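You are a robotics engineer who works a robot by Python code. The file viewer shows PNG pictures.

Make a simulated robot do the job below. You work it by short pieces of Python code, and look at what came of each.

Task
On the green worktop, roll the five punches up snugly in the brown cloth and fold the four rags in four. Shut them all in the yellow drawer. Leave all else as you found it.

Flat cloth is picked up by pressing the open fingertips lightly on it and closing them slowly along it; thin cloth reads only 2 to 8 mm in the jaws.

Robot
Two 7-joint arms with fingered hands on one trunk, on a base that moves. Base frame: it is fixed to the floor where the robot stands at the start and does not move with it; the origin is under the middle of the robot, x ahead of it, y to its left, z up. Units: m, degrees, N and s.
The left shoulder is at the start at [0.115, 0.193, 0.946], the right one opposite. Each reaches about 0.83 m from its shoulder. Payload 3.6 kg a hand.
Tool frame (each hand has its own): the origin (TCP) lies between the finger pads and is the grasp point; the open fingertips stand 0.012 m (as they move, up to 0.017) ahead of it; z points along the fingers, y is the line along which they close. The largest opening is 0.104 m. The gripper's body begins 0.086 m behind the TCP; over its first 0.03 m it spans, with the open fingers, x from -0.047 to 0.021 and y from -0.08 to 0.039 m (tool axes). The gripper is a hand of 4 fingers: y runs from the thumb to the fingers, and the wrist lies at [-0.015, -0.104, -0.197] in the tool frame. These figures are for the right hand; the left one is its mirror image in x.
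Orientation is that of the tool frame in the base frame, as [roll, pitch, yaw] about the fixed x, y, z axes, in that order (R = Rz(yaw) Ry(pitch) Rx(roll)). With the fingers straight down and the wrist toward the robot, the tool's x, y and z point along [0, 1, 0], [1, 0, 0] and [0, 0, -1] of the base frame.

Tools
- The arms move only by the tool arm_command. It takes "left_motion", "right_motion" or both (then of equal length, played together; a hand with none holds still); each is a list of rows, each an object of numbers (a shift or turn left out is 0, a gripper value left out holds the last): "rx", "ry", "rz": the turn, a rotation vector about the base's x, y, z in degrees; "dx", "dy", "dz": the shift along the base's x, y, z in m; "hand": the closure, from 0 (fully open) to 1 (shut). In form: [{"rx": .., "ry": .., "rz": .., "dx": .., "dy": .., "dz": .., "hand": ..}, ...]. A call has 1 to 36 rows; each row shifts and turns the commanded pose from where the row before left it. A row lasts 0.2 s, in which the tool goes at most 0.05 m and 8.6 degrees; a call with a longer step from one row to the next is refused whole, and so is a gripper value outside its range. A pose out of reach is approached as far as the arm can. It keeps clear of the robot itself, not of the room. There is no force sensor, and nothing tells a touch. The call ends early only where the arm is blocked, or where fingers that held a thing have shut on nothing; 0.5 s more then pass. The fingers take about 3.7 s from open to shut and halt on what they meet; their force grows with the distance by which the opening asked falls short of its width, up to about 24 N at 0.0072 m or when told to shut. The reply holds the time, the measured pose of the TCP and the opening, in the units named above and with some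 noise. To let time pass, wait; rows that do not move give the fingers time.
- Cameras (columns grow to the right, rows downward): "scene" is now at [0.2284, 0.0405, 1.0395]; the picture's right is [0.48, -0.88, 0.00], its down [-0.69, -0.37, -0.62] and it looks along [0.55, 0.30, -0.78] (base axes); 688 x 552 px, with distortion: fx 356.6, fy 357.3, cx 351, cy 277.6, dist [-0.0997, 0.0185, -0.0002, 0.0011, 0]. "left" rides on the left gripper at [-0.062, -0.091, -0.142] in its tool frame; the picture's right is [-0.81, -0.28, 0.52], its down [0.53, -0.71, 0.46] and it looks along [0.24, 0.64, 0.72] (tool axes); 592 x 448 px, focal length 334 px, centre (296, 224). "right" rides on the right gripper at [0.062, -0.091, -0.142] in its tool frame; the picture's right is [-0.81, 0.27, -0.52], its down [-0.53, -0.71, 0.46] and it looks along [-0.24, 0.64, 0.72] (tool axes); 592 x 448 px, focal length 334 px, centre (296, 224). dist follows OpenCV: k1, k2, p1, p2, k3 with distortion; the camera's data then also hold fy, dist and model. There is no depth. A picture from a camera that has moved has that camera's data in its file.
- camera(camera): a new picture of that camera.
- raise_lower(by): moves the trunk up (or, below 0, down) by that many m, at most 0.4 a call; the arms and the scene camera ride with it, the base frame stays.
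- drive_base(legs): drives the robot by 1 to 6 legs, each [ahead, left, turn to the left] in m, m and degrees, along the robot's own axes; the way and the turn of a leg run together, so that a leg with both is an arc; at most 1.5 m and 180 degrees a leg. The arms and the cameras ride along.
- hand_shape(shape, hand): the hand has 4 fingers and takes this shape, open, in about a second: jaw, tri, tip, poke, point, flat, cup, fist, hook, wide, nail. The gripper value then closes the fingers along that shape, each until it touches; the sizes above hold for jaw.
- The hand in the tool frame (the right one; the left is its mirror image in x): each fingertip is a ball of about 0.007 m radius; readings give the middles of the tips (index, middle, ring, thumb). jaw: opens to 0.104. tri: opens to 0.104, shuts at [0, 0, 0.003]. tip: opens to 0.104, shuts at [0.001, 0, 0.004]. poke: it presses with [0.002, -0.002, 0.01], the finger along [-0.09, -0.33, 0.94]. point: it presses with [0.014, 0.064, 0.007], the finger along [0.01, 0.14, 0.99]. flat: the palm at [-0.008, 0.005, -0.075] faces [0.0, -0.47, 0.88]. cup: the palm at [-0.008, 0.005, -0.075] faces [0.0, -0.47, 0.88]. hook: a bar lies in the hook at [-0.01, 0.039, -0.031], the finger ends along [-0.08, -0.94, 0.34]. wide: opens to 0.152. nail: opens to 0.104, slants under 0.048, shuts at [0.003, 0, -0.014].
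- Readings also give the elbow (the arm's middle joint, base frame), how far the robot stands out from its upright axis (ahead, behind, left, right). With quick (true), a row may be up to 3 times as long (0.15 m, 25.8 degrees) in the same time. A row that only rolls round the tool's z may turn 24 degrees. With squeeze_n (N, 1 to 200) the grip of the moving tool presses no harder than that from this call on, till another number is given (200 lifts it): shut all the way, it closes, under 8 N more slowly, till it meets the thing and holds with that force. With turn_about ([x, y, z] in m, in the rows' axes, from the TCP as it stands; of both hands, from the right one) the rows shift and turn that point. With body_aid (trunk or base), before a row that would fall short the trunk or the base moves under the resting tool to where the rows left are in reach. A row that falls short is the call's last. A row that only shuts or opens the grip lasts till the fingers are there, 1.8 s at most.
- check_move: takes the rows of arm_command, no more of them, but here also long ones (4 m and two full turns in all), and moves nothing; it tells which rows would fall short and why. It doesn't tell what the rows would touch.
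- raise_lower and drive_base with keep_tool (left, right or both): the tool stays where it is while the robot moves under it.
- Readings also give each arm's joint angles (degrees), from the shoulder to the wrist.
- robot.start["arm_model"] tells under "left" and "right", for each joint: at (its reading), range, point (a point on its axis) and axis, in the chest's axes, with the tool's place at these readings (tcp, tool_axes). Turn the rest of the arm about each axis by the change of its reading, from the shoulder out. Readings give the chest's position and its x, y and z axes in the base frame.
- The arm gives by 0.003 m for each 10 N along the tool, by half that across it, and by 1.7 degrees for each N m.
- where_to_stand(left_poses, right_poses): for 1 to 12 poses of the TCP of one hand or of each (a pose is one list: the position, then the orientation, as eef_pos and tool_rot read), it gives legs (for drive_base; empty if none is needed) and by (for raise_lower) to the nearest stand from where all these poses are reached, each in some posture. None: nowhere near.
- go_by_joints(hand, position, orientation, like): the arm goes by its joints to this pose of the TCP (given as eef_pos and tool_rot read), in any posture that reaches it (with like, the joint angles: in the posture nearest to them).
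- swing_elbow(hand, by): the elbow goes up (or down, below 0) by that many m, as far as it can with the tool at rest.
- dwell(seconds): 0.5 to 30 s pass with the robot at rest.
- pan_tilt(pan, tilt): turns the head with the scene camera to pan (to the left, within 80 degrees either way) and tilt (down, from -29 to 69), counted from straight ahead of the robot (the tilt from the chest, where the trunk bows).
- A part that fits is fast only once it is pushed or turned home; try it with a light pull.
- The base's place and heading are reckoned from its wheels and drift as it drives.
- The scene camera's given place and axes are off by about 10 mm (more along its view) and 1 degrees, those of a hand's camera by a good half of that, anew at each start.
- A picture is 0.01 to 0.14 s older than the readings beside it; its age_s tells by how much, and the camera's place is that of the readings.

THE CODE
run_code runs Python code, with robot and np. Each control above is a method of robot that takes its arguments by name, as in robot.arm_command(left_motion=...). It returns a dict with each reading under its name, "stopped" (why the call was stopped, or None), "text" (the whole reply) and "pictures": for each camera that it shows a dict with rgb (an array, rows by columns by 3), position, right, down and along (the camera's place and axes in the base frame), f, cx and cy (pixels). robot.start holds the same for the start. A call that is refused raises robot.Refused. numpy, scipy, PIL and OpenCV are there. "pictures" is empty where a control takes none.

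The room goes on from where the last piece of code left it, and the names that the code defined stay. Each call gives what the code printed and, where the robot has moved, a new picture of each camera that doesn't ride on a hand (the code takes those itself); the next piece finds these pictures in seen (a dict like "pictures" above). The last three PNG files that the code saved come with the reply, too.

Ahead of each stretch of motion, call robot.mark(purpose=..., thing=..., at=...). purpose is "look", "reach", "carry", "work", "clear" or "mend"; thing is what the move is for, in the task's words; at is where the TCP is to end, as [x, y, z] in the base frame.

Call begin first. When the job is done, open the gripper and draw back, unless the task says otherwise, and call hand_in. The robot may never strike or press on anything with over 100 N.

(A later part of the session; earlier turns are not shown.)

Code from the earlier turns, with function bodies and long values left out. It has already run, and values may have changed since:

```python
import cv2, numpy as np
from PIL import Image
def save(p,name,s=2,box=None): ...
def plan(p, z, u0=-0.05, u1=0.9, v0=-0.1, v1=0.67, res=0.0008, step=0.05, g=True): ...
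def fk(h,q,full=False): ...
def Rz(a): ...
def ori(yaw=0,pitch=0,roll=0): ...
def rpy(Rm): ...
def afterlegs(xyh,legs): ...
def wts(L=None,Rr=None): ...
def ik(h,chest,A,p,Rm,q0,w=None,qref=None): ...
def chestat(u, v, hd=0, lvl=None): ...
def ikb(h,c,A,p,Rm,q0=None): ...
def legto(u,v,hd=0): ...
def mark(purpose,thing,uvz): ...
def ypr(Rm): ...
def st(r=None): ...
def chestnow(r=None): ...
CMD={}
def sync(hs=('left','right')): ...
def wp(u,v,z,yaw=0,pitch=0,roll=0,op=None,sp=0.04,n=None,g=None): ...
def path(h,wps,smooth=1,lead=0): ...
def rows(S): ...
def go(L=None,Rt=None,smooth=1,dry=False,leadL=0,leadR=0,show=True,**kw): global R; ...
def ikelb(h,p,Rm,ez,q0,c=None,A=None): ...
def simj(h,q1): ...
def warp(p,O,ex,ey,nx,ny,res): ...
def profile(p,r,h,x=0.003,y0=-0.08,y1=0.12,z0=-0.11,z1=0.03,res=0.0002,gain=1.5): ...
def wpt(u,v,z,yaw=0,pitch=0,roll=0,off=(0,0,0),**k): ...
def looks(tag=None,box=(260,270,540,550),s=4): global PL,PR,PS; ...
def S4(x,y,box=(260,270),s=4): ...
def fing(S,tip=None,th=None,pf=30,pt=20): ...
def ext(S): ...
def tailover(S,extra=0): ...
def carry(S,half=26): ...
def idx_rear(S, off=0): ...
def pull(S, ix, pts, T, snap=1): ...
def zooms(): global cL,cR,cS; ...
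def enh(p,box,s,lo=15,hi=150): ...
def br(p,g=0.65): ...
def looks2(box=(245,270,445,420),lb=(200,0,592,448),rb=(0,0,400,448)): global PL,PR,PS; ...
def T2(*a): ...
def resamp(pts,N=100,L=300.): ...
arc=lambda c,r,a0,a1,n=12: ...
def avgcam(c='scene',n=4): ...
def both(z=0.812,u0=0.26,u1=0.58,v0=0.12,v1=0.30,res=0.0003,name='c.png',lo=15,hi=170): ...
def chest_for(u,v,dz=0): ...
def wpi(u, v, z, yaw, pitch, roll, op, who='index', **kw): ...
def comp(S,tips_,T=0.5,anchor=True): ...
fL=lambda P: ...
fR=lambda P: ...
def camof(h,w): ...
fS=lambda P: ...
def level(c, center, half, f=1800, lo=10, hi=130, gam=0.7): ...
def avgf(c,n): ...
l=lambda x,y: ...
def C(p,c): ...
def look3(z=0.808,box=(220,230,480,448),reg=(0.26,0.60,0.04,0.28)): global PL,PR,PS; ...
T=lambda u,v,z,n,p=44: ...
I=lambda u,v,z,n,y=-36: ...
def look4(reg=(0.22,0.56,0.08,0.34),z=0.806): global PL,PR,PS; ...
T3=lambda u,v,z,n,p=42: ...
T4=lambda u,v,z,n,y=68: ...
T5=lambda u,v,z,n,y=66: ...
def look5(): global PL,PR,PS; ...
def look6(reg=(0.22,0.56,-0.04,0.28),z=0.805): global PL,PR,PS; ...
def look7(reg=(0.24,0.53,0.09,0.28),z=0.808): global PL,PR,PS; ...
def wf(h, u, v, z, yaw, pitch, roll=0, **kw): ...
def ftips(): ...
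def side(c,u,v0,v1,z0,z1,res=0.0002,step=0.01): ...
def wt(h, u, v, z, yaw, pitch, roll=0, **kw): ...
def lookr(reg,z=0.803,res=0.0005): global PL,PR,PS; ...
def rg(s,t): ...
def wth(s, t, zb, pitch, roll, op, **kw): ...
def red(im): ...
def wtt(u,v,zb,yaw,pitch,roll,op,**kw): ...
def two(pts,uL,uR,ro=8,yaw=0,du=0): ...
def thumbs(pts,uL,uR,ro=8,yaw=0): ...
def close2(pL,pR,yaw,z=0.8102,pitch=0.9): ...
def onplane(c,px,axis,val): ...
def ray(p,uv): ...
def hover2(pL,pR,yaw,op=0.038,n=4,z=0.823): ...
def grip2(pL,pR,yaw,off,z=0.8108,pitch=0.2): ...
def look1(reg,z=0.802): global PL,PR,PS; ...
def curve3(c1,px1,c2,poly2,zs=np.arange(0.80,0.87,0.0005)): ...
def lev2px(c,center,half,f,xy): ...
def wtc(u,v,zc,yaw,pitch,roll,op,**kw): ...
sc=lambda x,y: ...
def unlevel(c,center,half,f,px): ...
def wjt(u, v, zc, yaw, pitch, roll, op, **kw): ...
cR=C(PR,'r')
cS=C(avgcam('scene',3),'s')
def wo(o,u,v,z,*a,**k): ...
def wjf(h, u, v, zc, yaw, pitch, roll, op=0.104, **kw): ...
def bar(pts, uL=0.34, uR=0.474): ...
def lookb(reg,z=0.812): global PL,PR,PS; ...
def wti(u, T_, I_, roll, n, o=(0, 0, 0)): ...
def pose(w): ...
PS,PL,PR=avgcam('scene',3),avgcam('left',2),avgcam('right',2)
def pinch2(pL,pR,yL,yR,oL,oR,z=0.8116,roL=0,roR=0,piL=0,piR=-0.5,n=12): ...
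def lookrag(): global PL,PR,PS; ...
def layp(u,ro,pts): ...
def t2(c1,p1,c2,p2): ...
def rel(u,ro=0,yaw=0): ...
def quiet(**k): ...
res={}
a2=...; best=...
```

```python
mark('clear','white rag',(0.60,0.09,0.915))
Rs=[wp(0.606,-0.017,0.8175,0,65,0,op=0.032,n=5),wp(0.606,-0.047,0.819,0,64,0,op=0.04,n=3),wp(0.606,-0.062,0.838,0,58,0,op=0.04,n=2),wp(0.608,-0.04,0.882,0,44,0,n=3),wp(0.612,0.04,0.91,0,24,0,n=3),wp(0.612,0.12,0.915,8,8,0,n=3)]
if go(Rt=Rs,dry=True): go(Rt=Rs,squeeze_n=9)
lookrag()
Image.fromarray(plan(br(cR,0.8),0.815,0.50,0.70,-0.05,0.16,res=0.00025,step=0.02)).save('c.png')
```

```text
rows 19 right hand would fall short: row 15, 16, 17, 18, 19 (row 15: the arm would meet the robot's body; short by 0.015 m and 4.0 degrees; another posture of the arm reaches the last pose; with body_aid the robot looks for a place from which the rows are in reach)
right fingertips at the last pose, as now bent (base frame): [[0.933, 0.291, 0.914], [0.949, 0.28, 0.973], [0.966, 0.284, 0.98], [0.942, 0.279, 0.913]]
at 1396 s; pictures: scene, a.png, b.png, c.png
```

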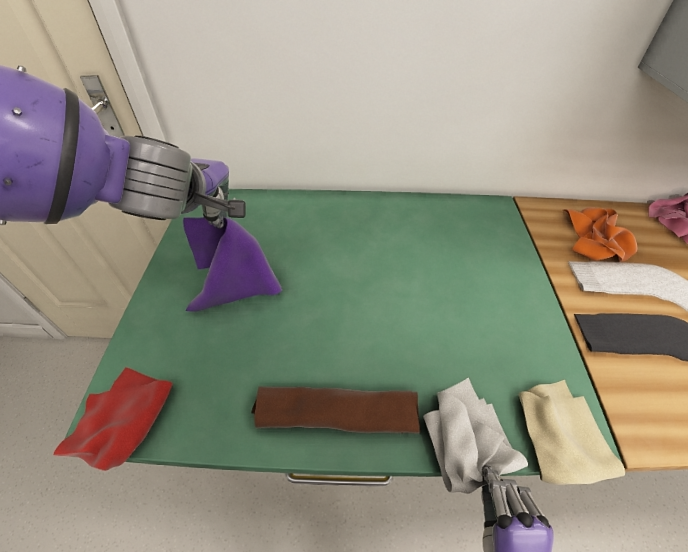

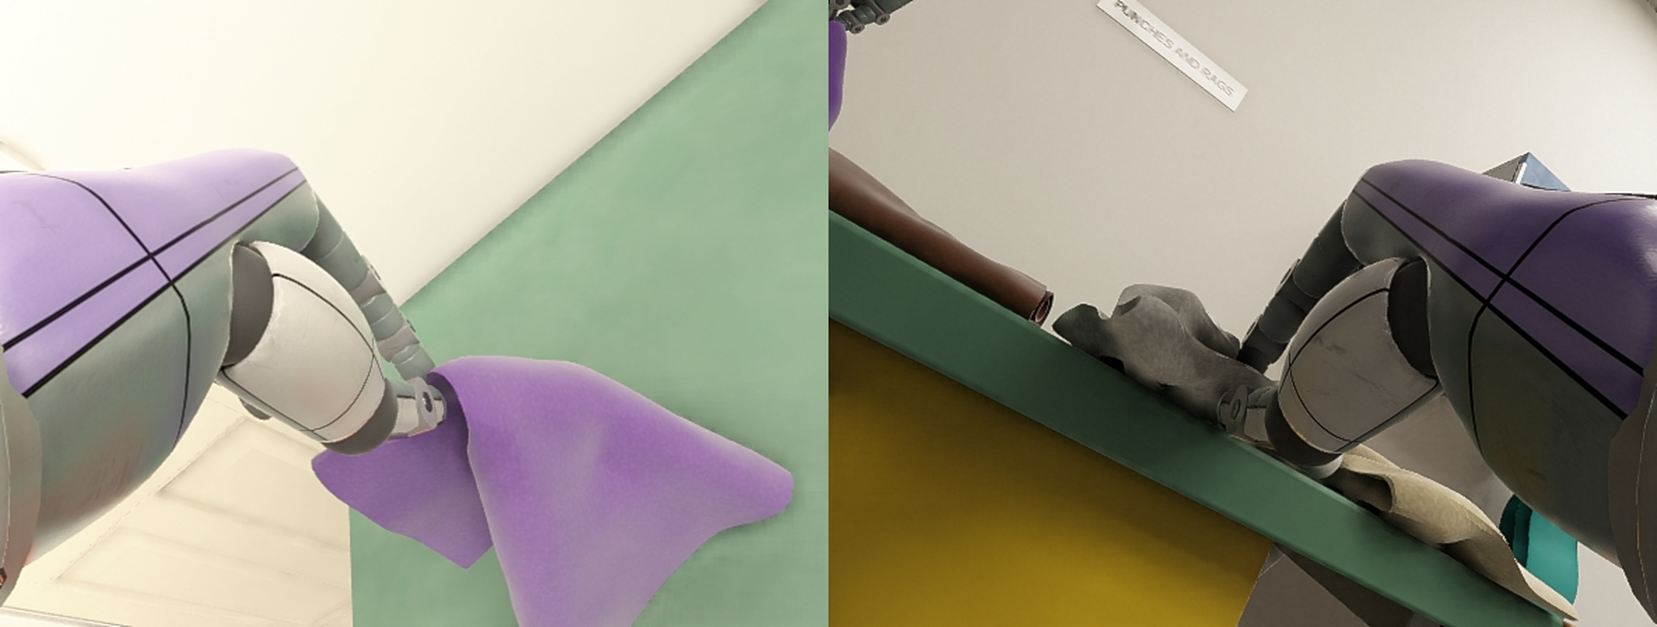

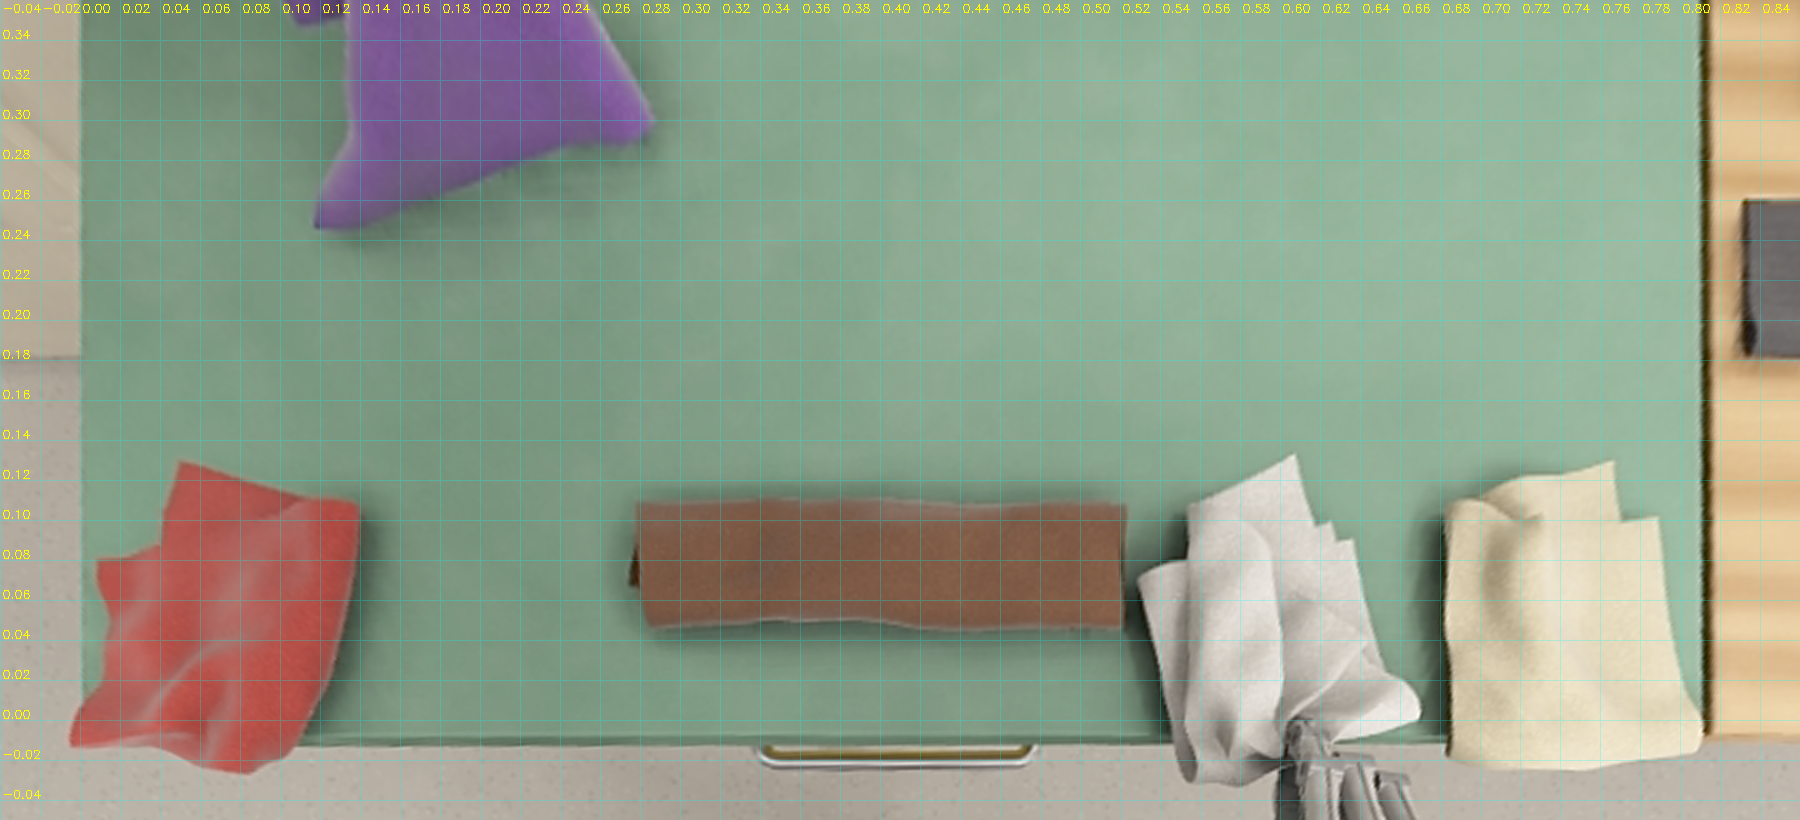

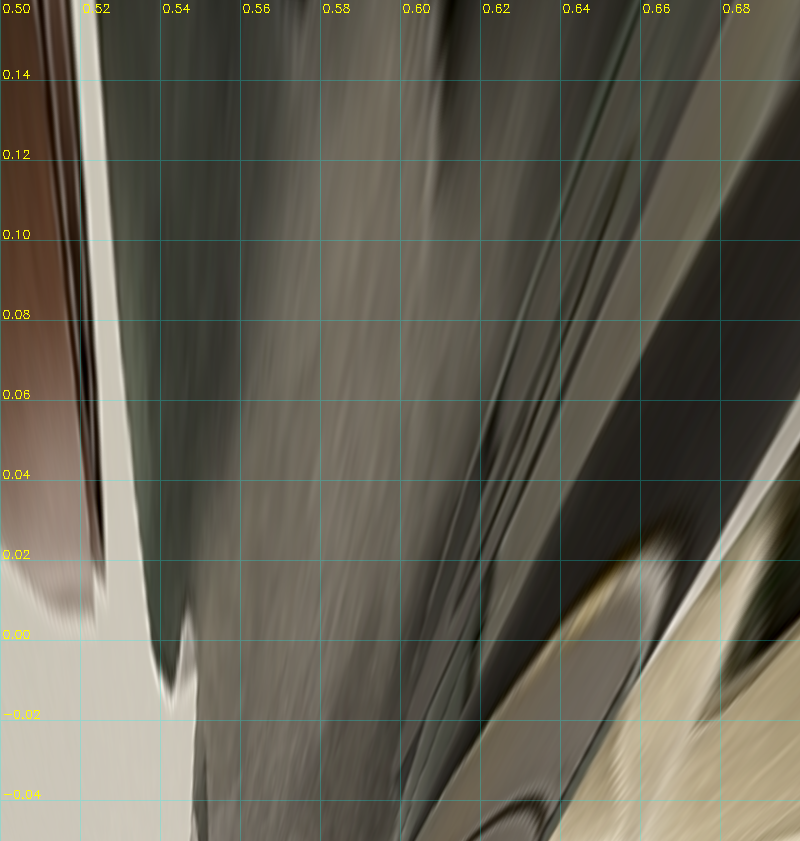

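```python
Rs=[wp(0.606,-0.017,0.8175,0,65,0,op=0.032,n=5),wp(0.606,-0.047,0.819,0,64,0,op=0.04,n=3),wp(0.608,-0.060,0.838,0,62,0,op=0.04,n=2),wp(0.614,-0.04,0.875,0,56,0,n=2),wp(0.622,0.04,0.895,0,42,-2,n=3),wp(0.618,0.11,0.905,2,22,-5,n=3),wp(0.61,0.145,0.905,6,6,-6,n=3)]
if go(Rt=Rs,dry=True): go(Rt=Rs,squeeze_n=9)
lookrag()
Image.fromarray(plan(br(cR,0.8),0.815,0.50,0.70,-0.05,0.16,res=0.00025,step=0.02)).save('c.png')
```

```text
rows 21 in reach
left uvz [0.2071 0.3197 0.9619] ypr [-0.1 12.1 -8.1] open 0.0061 tip q [-51. 143.  43. 102.  34. -48.  97.] elb [0.05 0.02 1.3 ]
right uvz [0.6099 0.1455 0.9046] ypr [ 5.8  6.  -6.1] open 0.0391 tip q [ 17.  14.   4. 131.  21. -83.   4.] elb [ 0.68 -0.22  0.94]
t 1401.3 base [ 0.4173 -0.2784] 0.3 chest [ 0.4149 -0.2509  1.2492]
 err right [-0.1  0.5 -0.4] tips z [0.8961 0.9436 0.9488 0.892 ]
at 1402 s; pictures: scene, a.png, b.png, c.png
```

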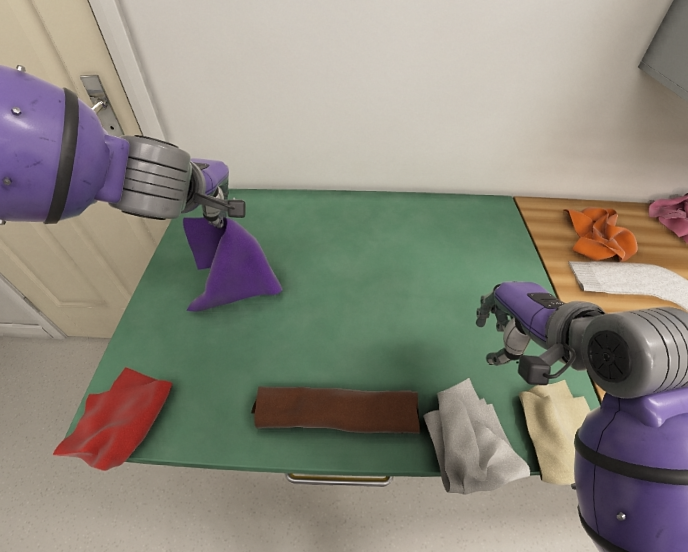

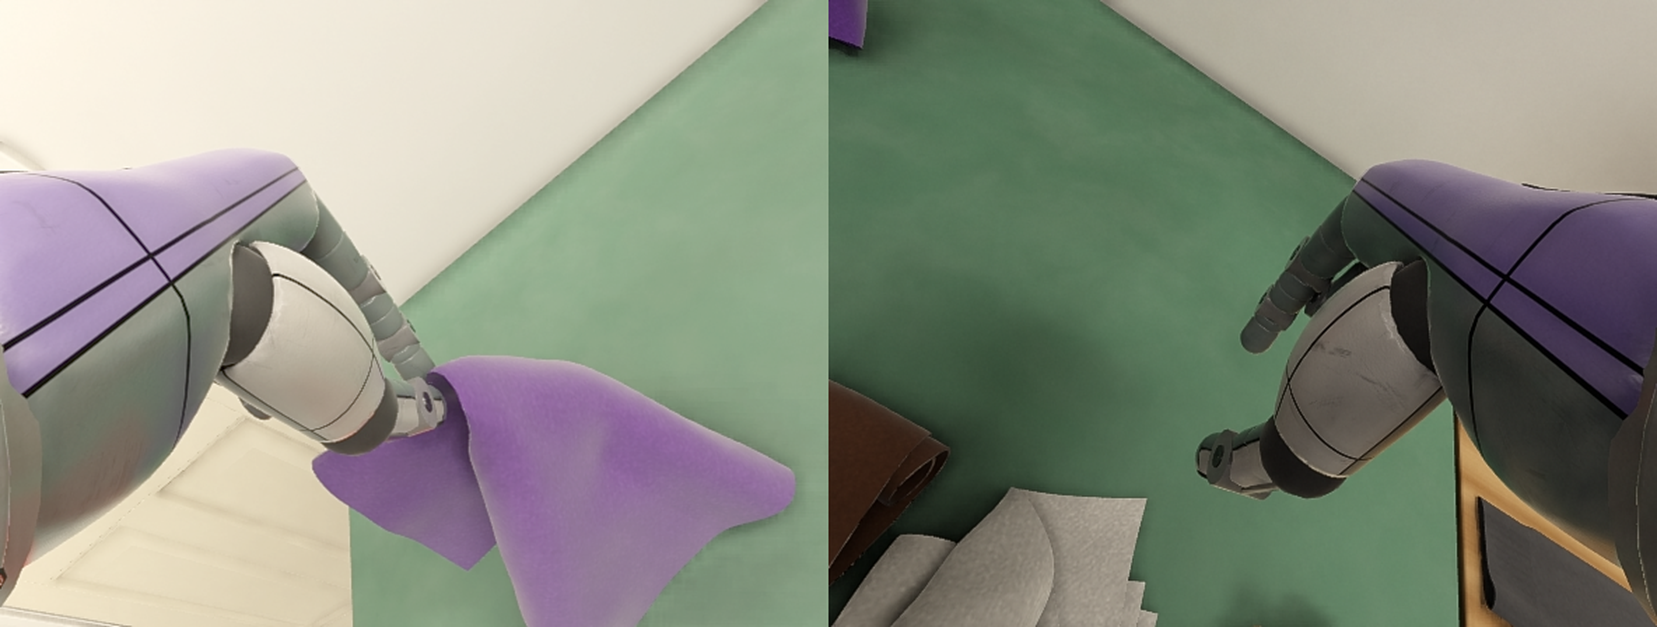

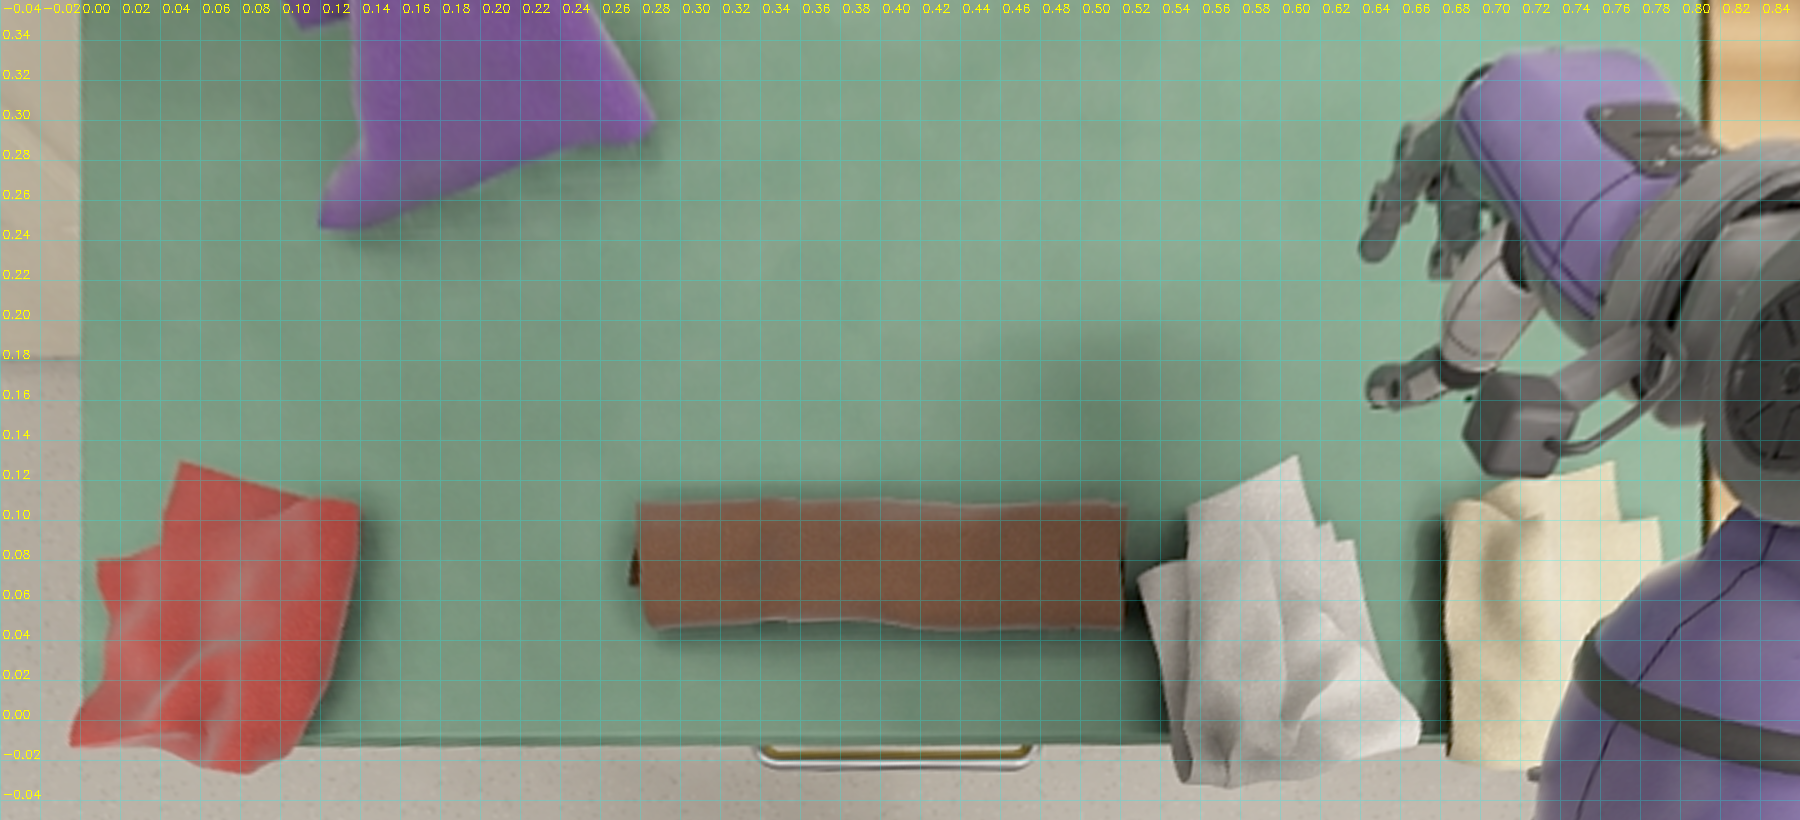

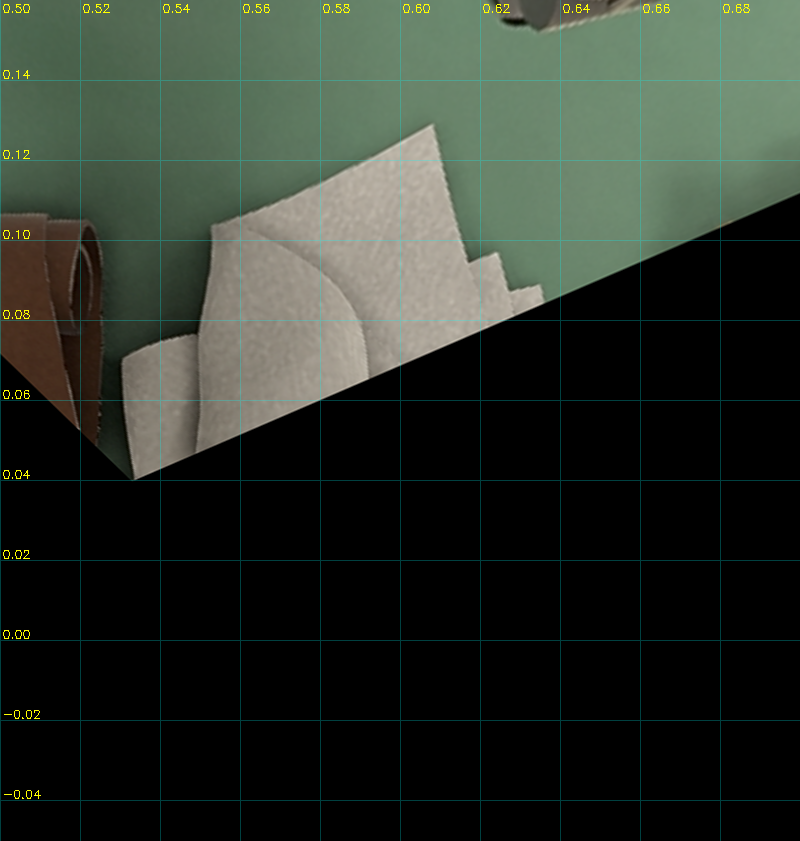

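```python
st()
```

```text
left uvz [0.2071 0.3197 0.9619] ypr [-0.1 12.1 -8.1] open 0.0061 tip q [-51. 143.  43. 102.  34. -48.  97.] elb [0.05 0.02 1.3 ]
right uvz [0.6099 0.1455 0.9046] ypr [ 5.8  6.  -6.1] open 0.0391 tip q [ 17.  14.   4. 131.  21. -83.   4.] elb [ 0.68 -0.22  0.94]
t 1401.3 base [ 0.4173 -0.2784] 0.3 chest [ 0.4149 -0.2509  1.2492]
at 1402 s; pictures: none, as the robot has not moved
```

```python
PS,PL,PR=avgcam('scene',3),avgcam('left',2),avgcam('right',2);zooms()
save(np.hstack([br(PL)['rgb'],PR['rgb']]),'a.png',1.4)
save(plan(br(cS),0.803,-0.06,0.86,-0.05,0.64,res=0.0007,step=0.05),'b.png',1)
save(br(PS)['rgb'],'c.png',2)
```

```text
at 1402 s; pictures: a.png, b.png, c.png
```

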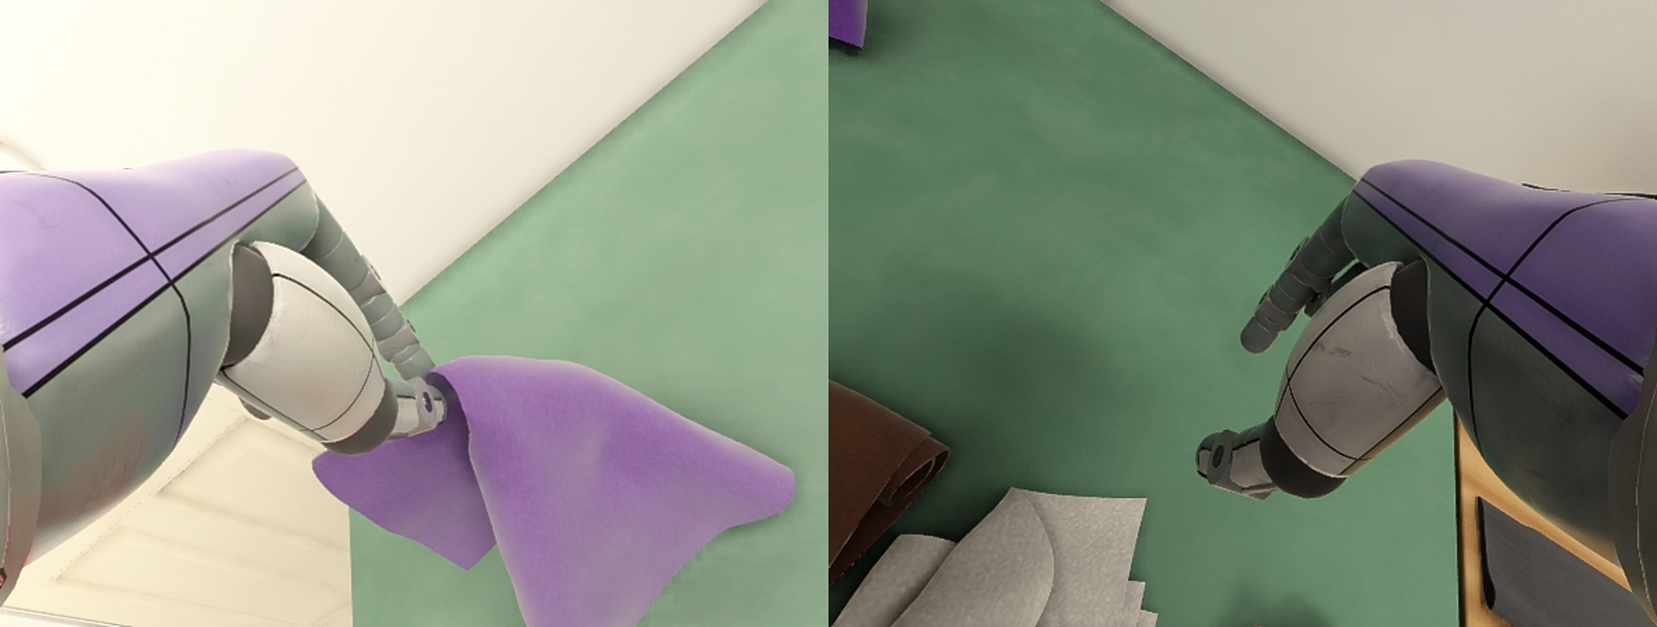

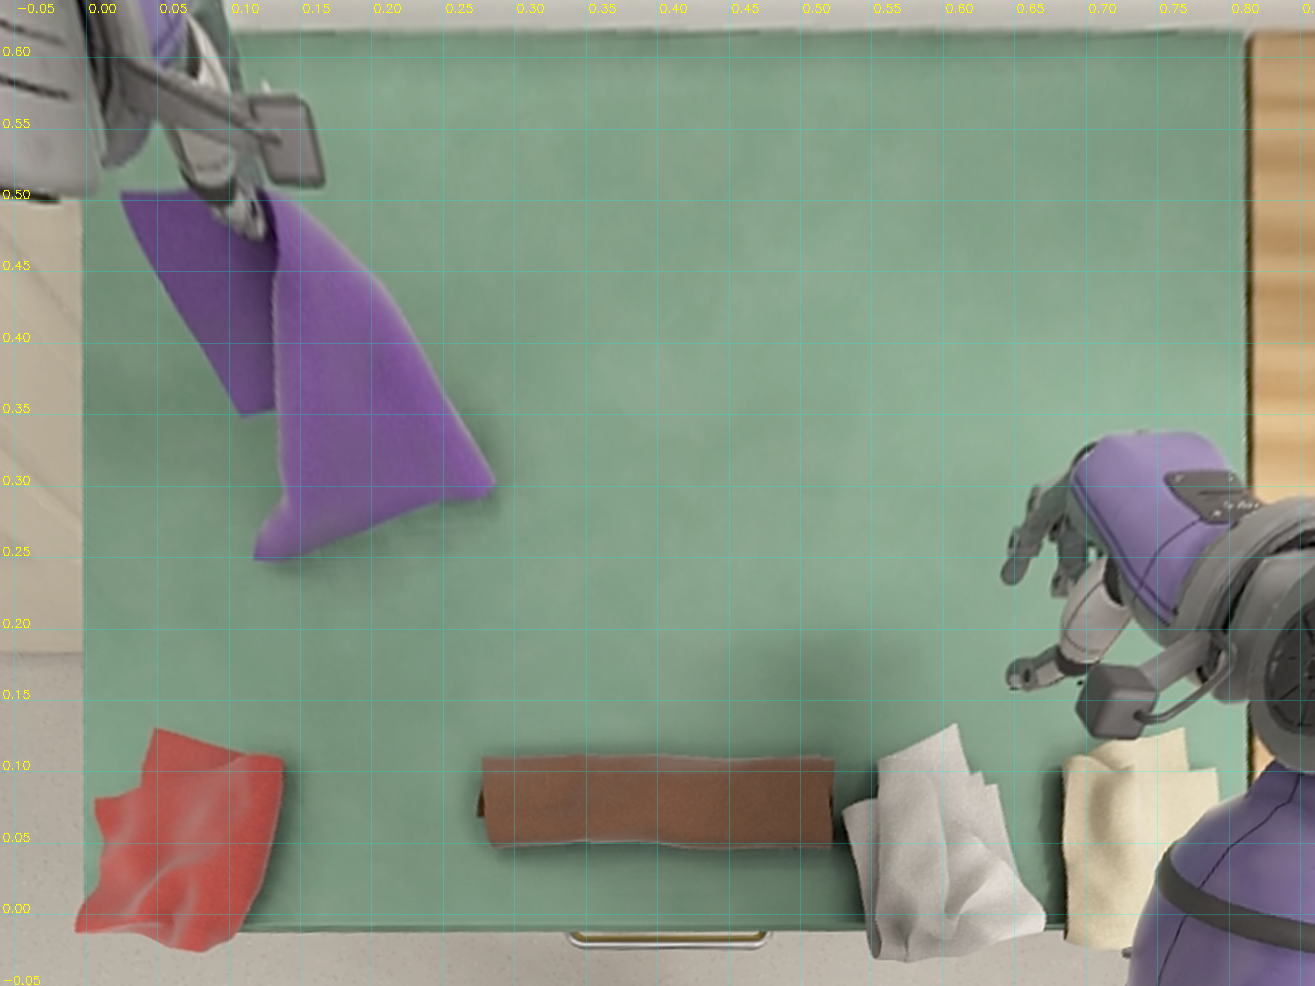

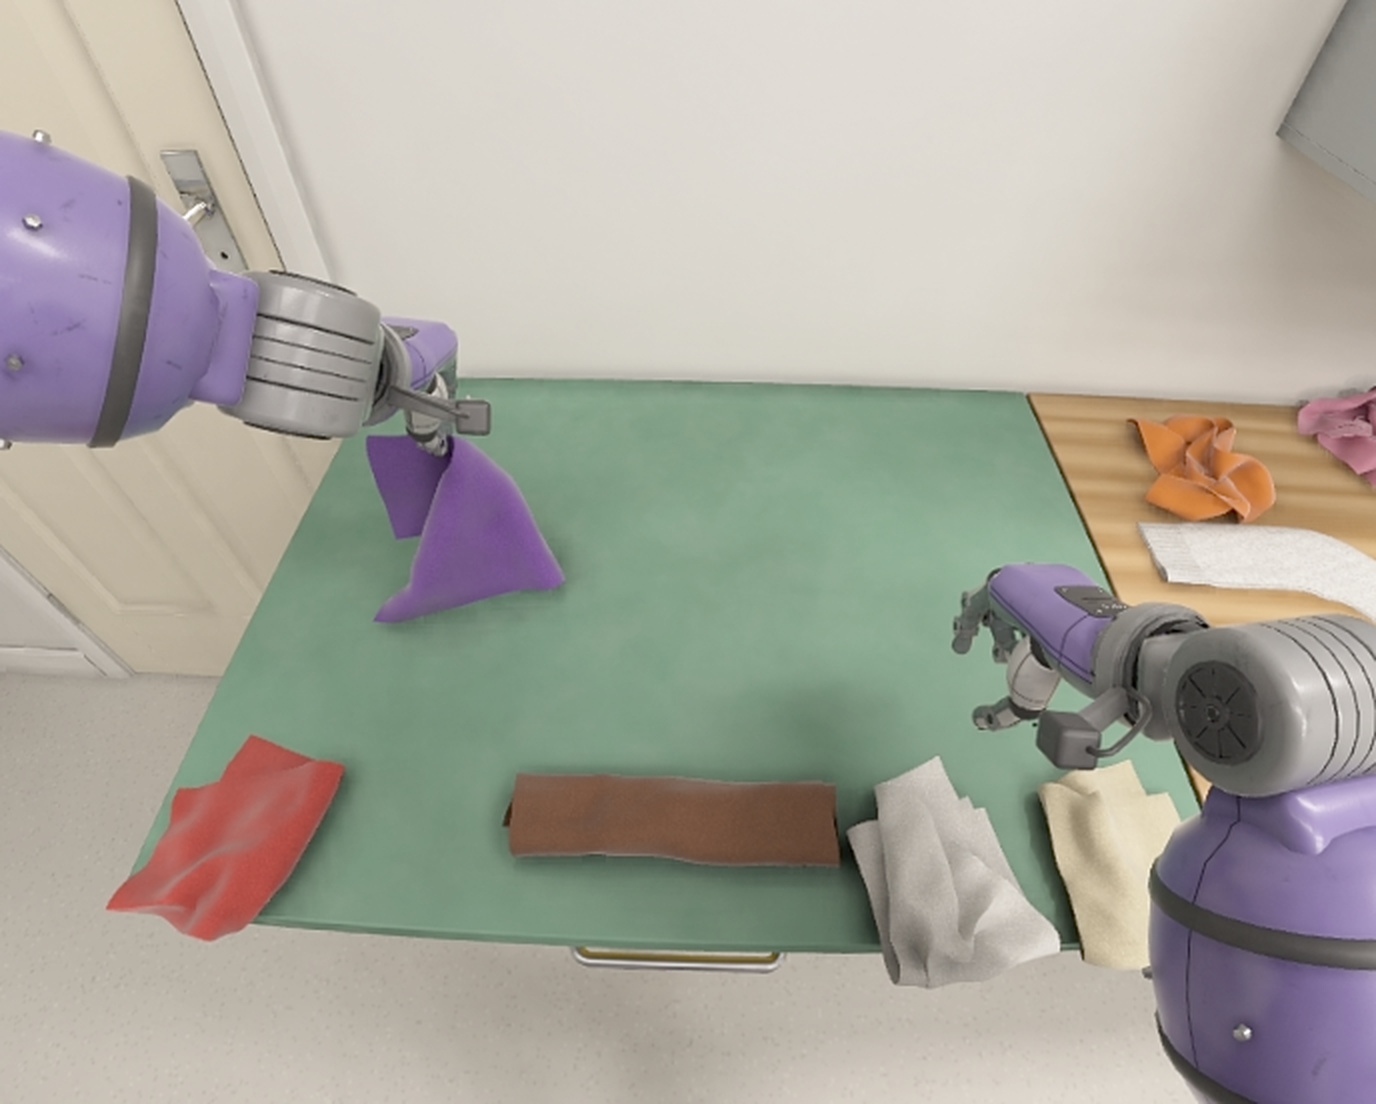

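```python
sync()
print(CMD['left'][2],CMD['right'][2])
for pit,ro in [(12,-8),(20,0),(25,5),(30,0)]:
    L=[wp(0.23,0.31,1.02,0,(12+pit)/2,-6,n=3),wp(0.30,0.29,1.06,0,pit,ro,n=3),wp(0.38,0.28,1.06,0,pit,ro,n=3)]
    L2=L+[wp(0.36,0.28,1.01,0,pit,ro,n=2),wp(0.28,0.28,0.92,0,12,-10,n=4),wp(0.18,0.28,0.84,0,5,-15,n=4)]
    print(pit,ro,quiet(L=L),quiet(L=L2))
```

```text
1.0 0.6153846153846154
12 -8 (False, 'rows 9 left hand would fall short: row 8, 9 (row 8: joint 1, 2 at its end (1 is at the shoulder); short by 0.023 m and 0.0 degrees; another posture of the arm reaches the') (False, 'rows 19 left hand would fall short: row 8, 9 (row 8: joint 1, 2 at its end (1 is at the shoulder); short by 0.023 m and 0.0 degrees; another posture of the arm reaches th')
20 0 (False, 'rows 9 left hand would fall short: row 9 (row 9: joint 1, 2 at its end (1 is at the shoulder); short by 0.016 m and 0.0 degrees; another posture of the arm reaches the la') (False, 'rows 19 left hand would fall short: row 9 (row 9: joint 1, 2 at its end (1 is at the shoulder); short by 0.008 m and 0.0 degrees; another posture of the arm reaches the l')
25 5 (True, 'rows 9 in reach\n') (True, 'rows 19 in reach\n')
30 0 (False, 'rows 9 left hand would fall short: row 9 (row 9: joint 1, 2 at its end (1 is at the shoulder); short by 0.017 m and 0.0 degrees; another posture of the arm reaches the la') (False, 'rows 19 left hand would fall short: row 9, 10 (row 9: joint 1, 2 at its end (1 is at the shoulder); short by 0.009 m and 0.0 degrees; another posture of the arm reaches t')
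at 1402 s; pictures: scene
```

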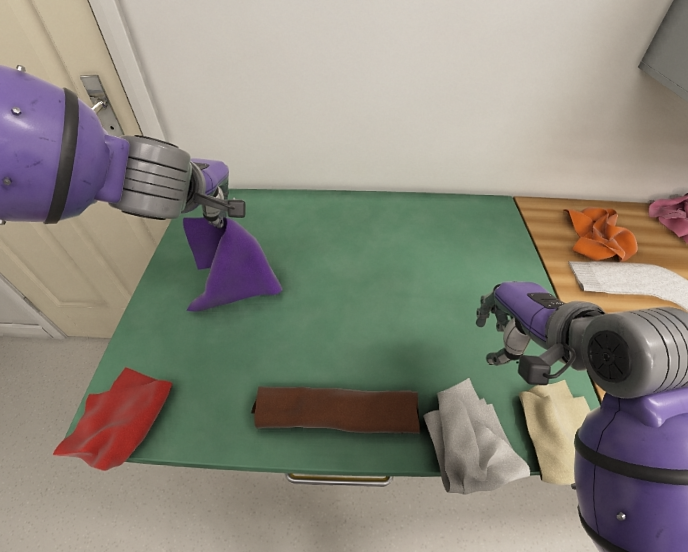

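```python
mark('mend','purple rag',(0.33,0.29,1.055))
L=[wp(0.225,0.315,1.015,0,18,-4,n=3),wp(0.275,0.30,1.052,0,24,3,n=3),wp(0.33,0.29,1.055,0,25,6,n=3)]
go(L=L,squeeze_n=9)
PS,PL,PR=avgcam('scene',3),avgcam('left',2),avgcam('right',2);zooms()
save(np.hstack([br(PL)['rgb'],PR['rgb']]),'a.png',1.4)
save(br(PS)['rgb'],'c.png',2)
```

```text
left uvz [0.3301 0.2895 1.0543] ypr [ 0.1 24.8  5.9] open 0.0061 tip q [-49. 144.  55. 118.  23. -61. 114.] elb [0.05 0.02 1.32]
right uvz [0.6102 0.1453 0.9046] ypr [ 5.8  6.2 -6. ] open 0.0391 tip q [ 17.  13.   4. 131.  21. -83.   4.] elb [ 0.68 -0.22  0.94]
t 1404.5 base [ 0.4173 -0.2785] 0.3 chest [ 0.415  -0.2509  1.2492]
 err left [ 0.1 -0.5 -0.7] tips z [1.0484 1.0974 1.1037 1.0423]
at 1407 s; pictures: scene, a.png, c.png
```

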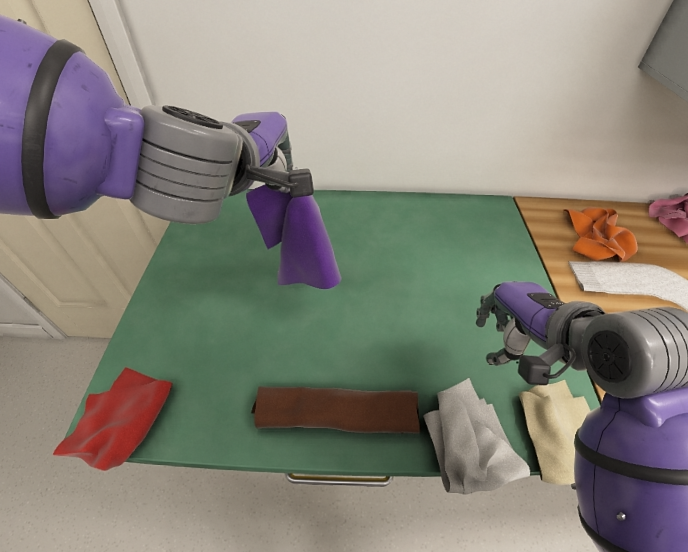

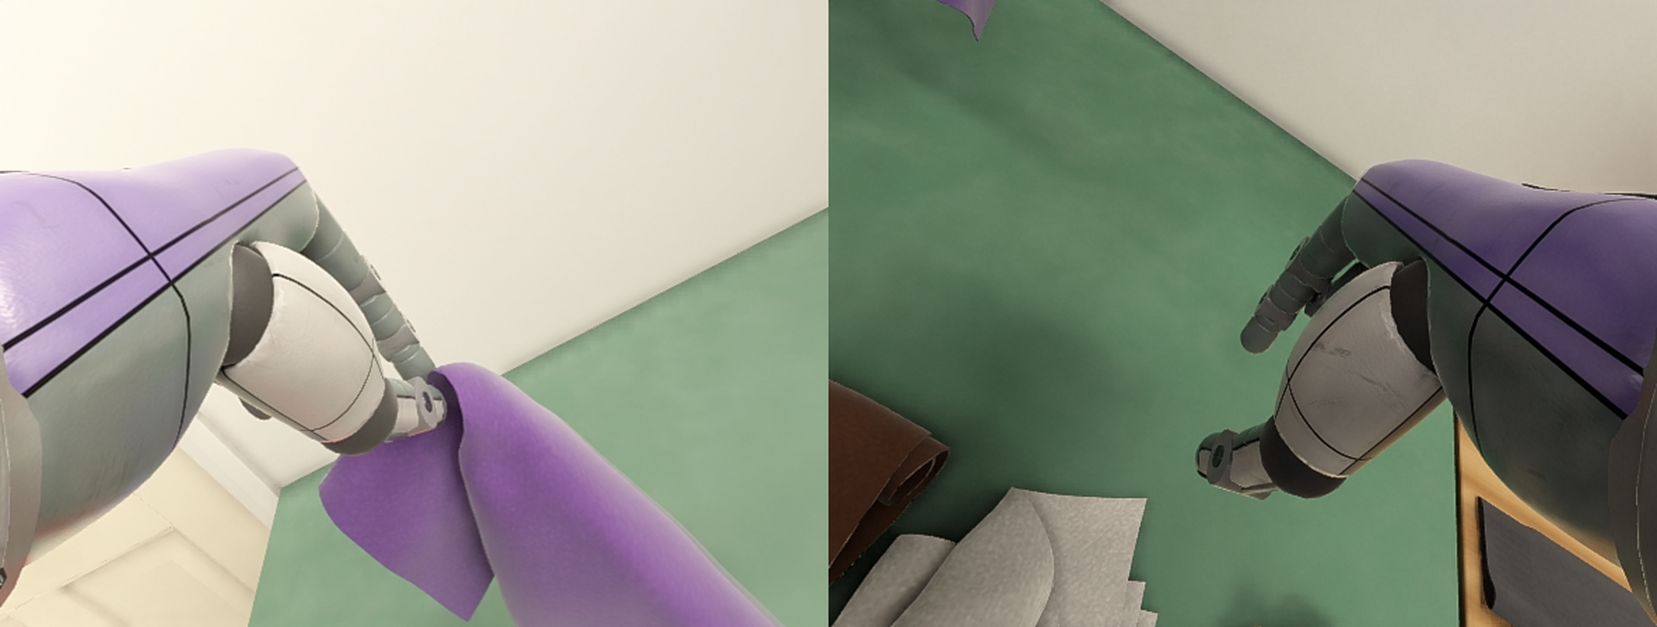

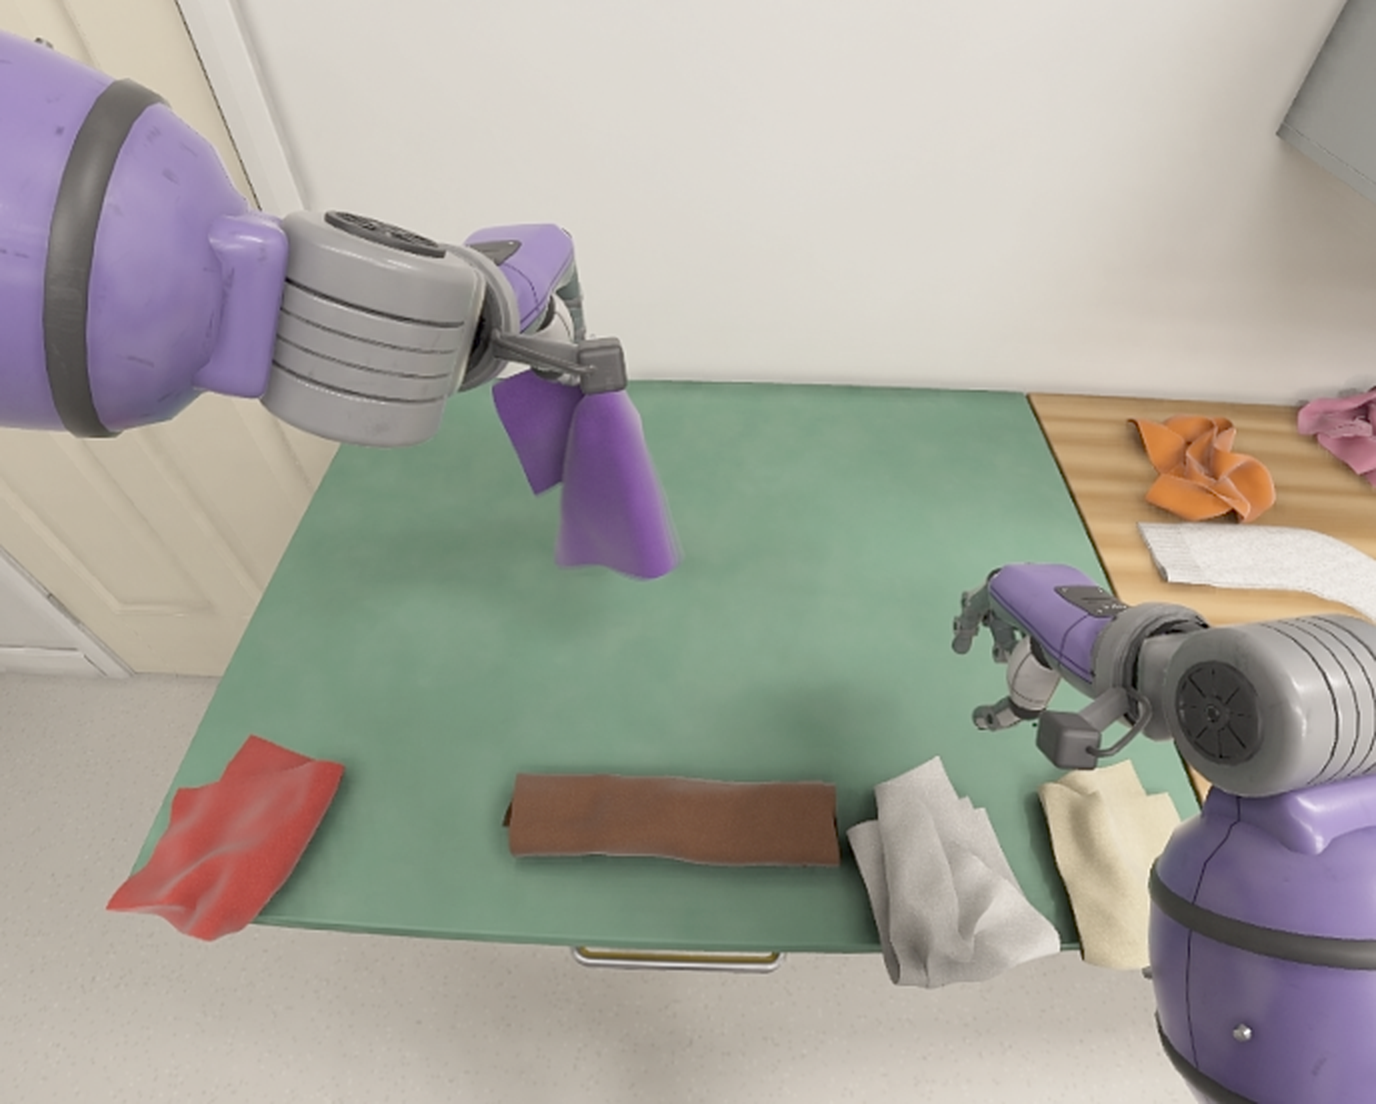

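```python
PS,PL,PR=avgcam('scene',3),avgcam('left',2),avgcam('right',3);zooms()
save(br(PS)['rgb'],'c.png',6,(225,160,375,320))
save(br(PR)['rgb'],'a.png',5,(0,0,220,120))
```

```text
at 1407 s; pictures: c.png, a.png
```

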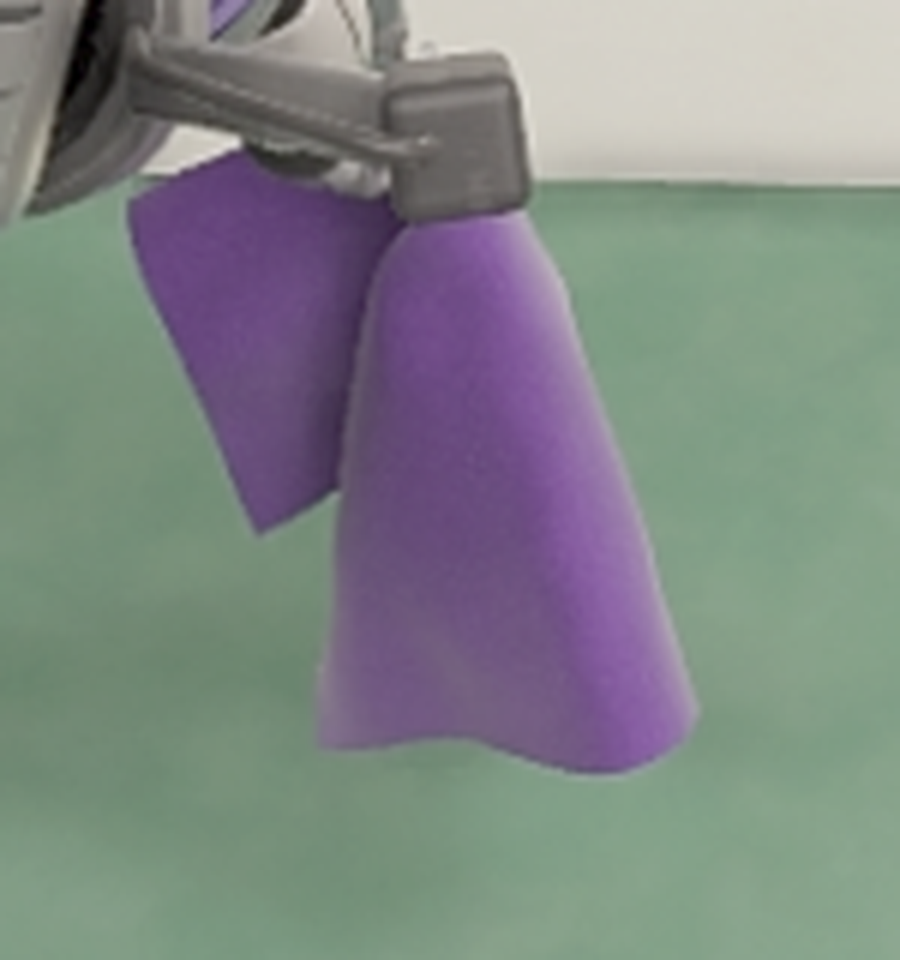

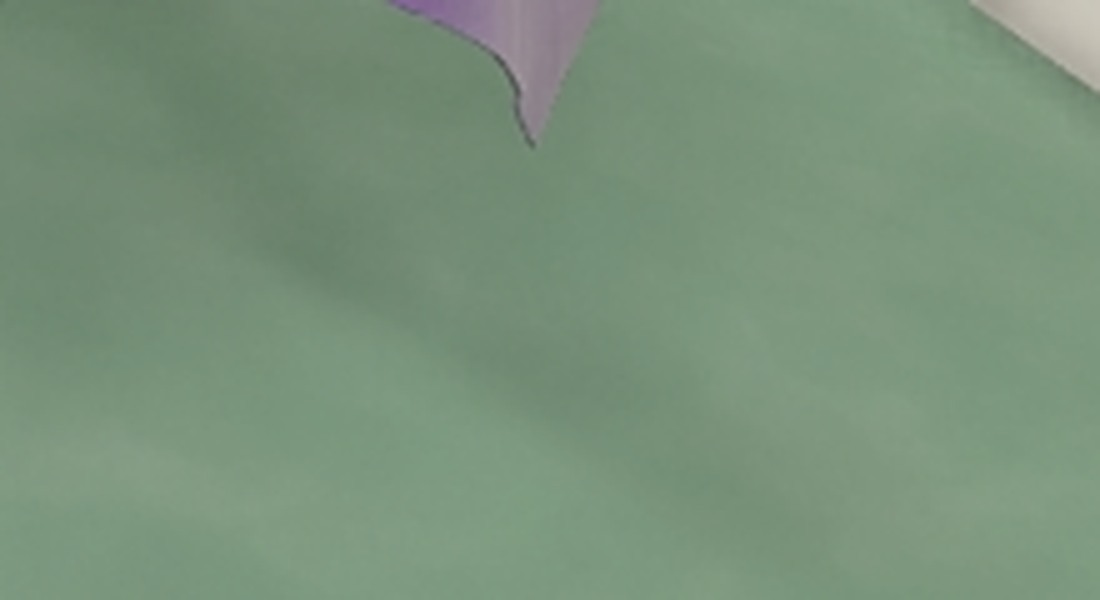

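```python
L=[wp(0.375,0.28,1.05,0,25,6,n=2),wp(0.365,0.285,1.02,0,24,4,n=2),wp(0.28,0.32,0.935,0,14,-6,n=5),wp(0.185,0.355,0.855,0,8,-12,n=5)]
print(quiet(L=L))
mark('mend','purple rag',(0.185,0.355,0.855))
go(L=L,squeeze_n=9)
lookr((0.0,0.5,0.12,0.55))
```

```text
(False, 'rows 14 left hand would fall short: row 11, 12, 13, 14 (row 11: joint 1, 2 at its end (1 is at the shoulder); short by 0.009 m and 1.0 degrees; another posture of the arm')
rows 14 left hand would fall short: row 11, 12, 13, 14 (row 11: joint 1, 2 at its end (1 is at the shoulder); short by 0.009 m and 1.0 degrees; another posture of the arm reaches the last pose; with body_aid the robot looks for a place from which the rows are in reach)
left fingertips at the last pose, as now bent (base frame): [[0.461, 0.395, 0.852], [0.469, 0.378, 0.912], [0.455, 0.372, 0.923], [0.463, 0.38, 0.852]]
Traceback (most recent call last):
  File "code472", line 4, in <module>
    go(L=L,squeeze_n=9)
    ~~^^^^^^^^^^^^^^^^^
  File "code14", line 45, in go
    if not ok: raise RuntimeError('check failed')
               ^^^^^^^^^^^^^^^^^^^^^^^^^^^^^^^^^^
RuntimeError: check failed
at 1407 s; pictures: scene
```

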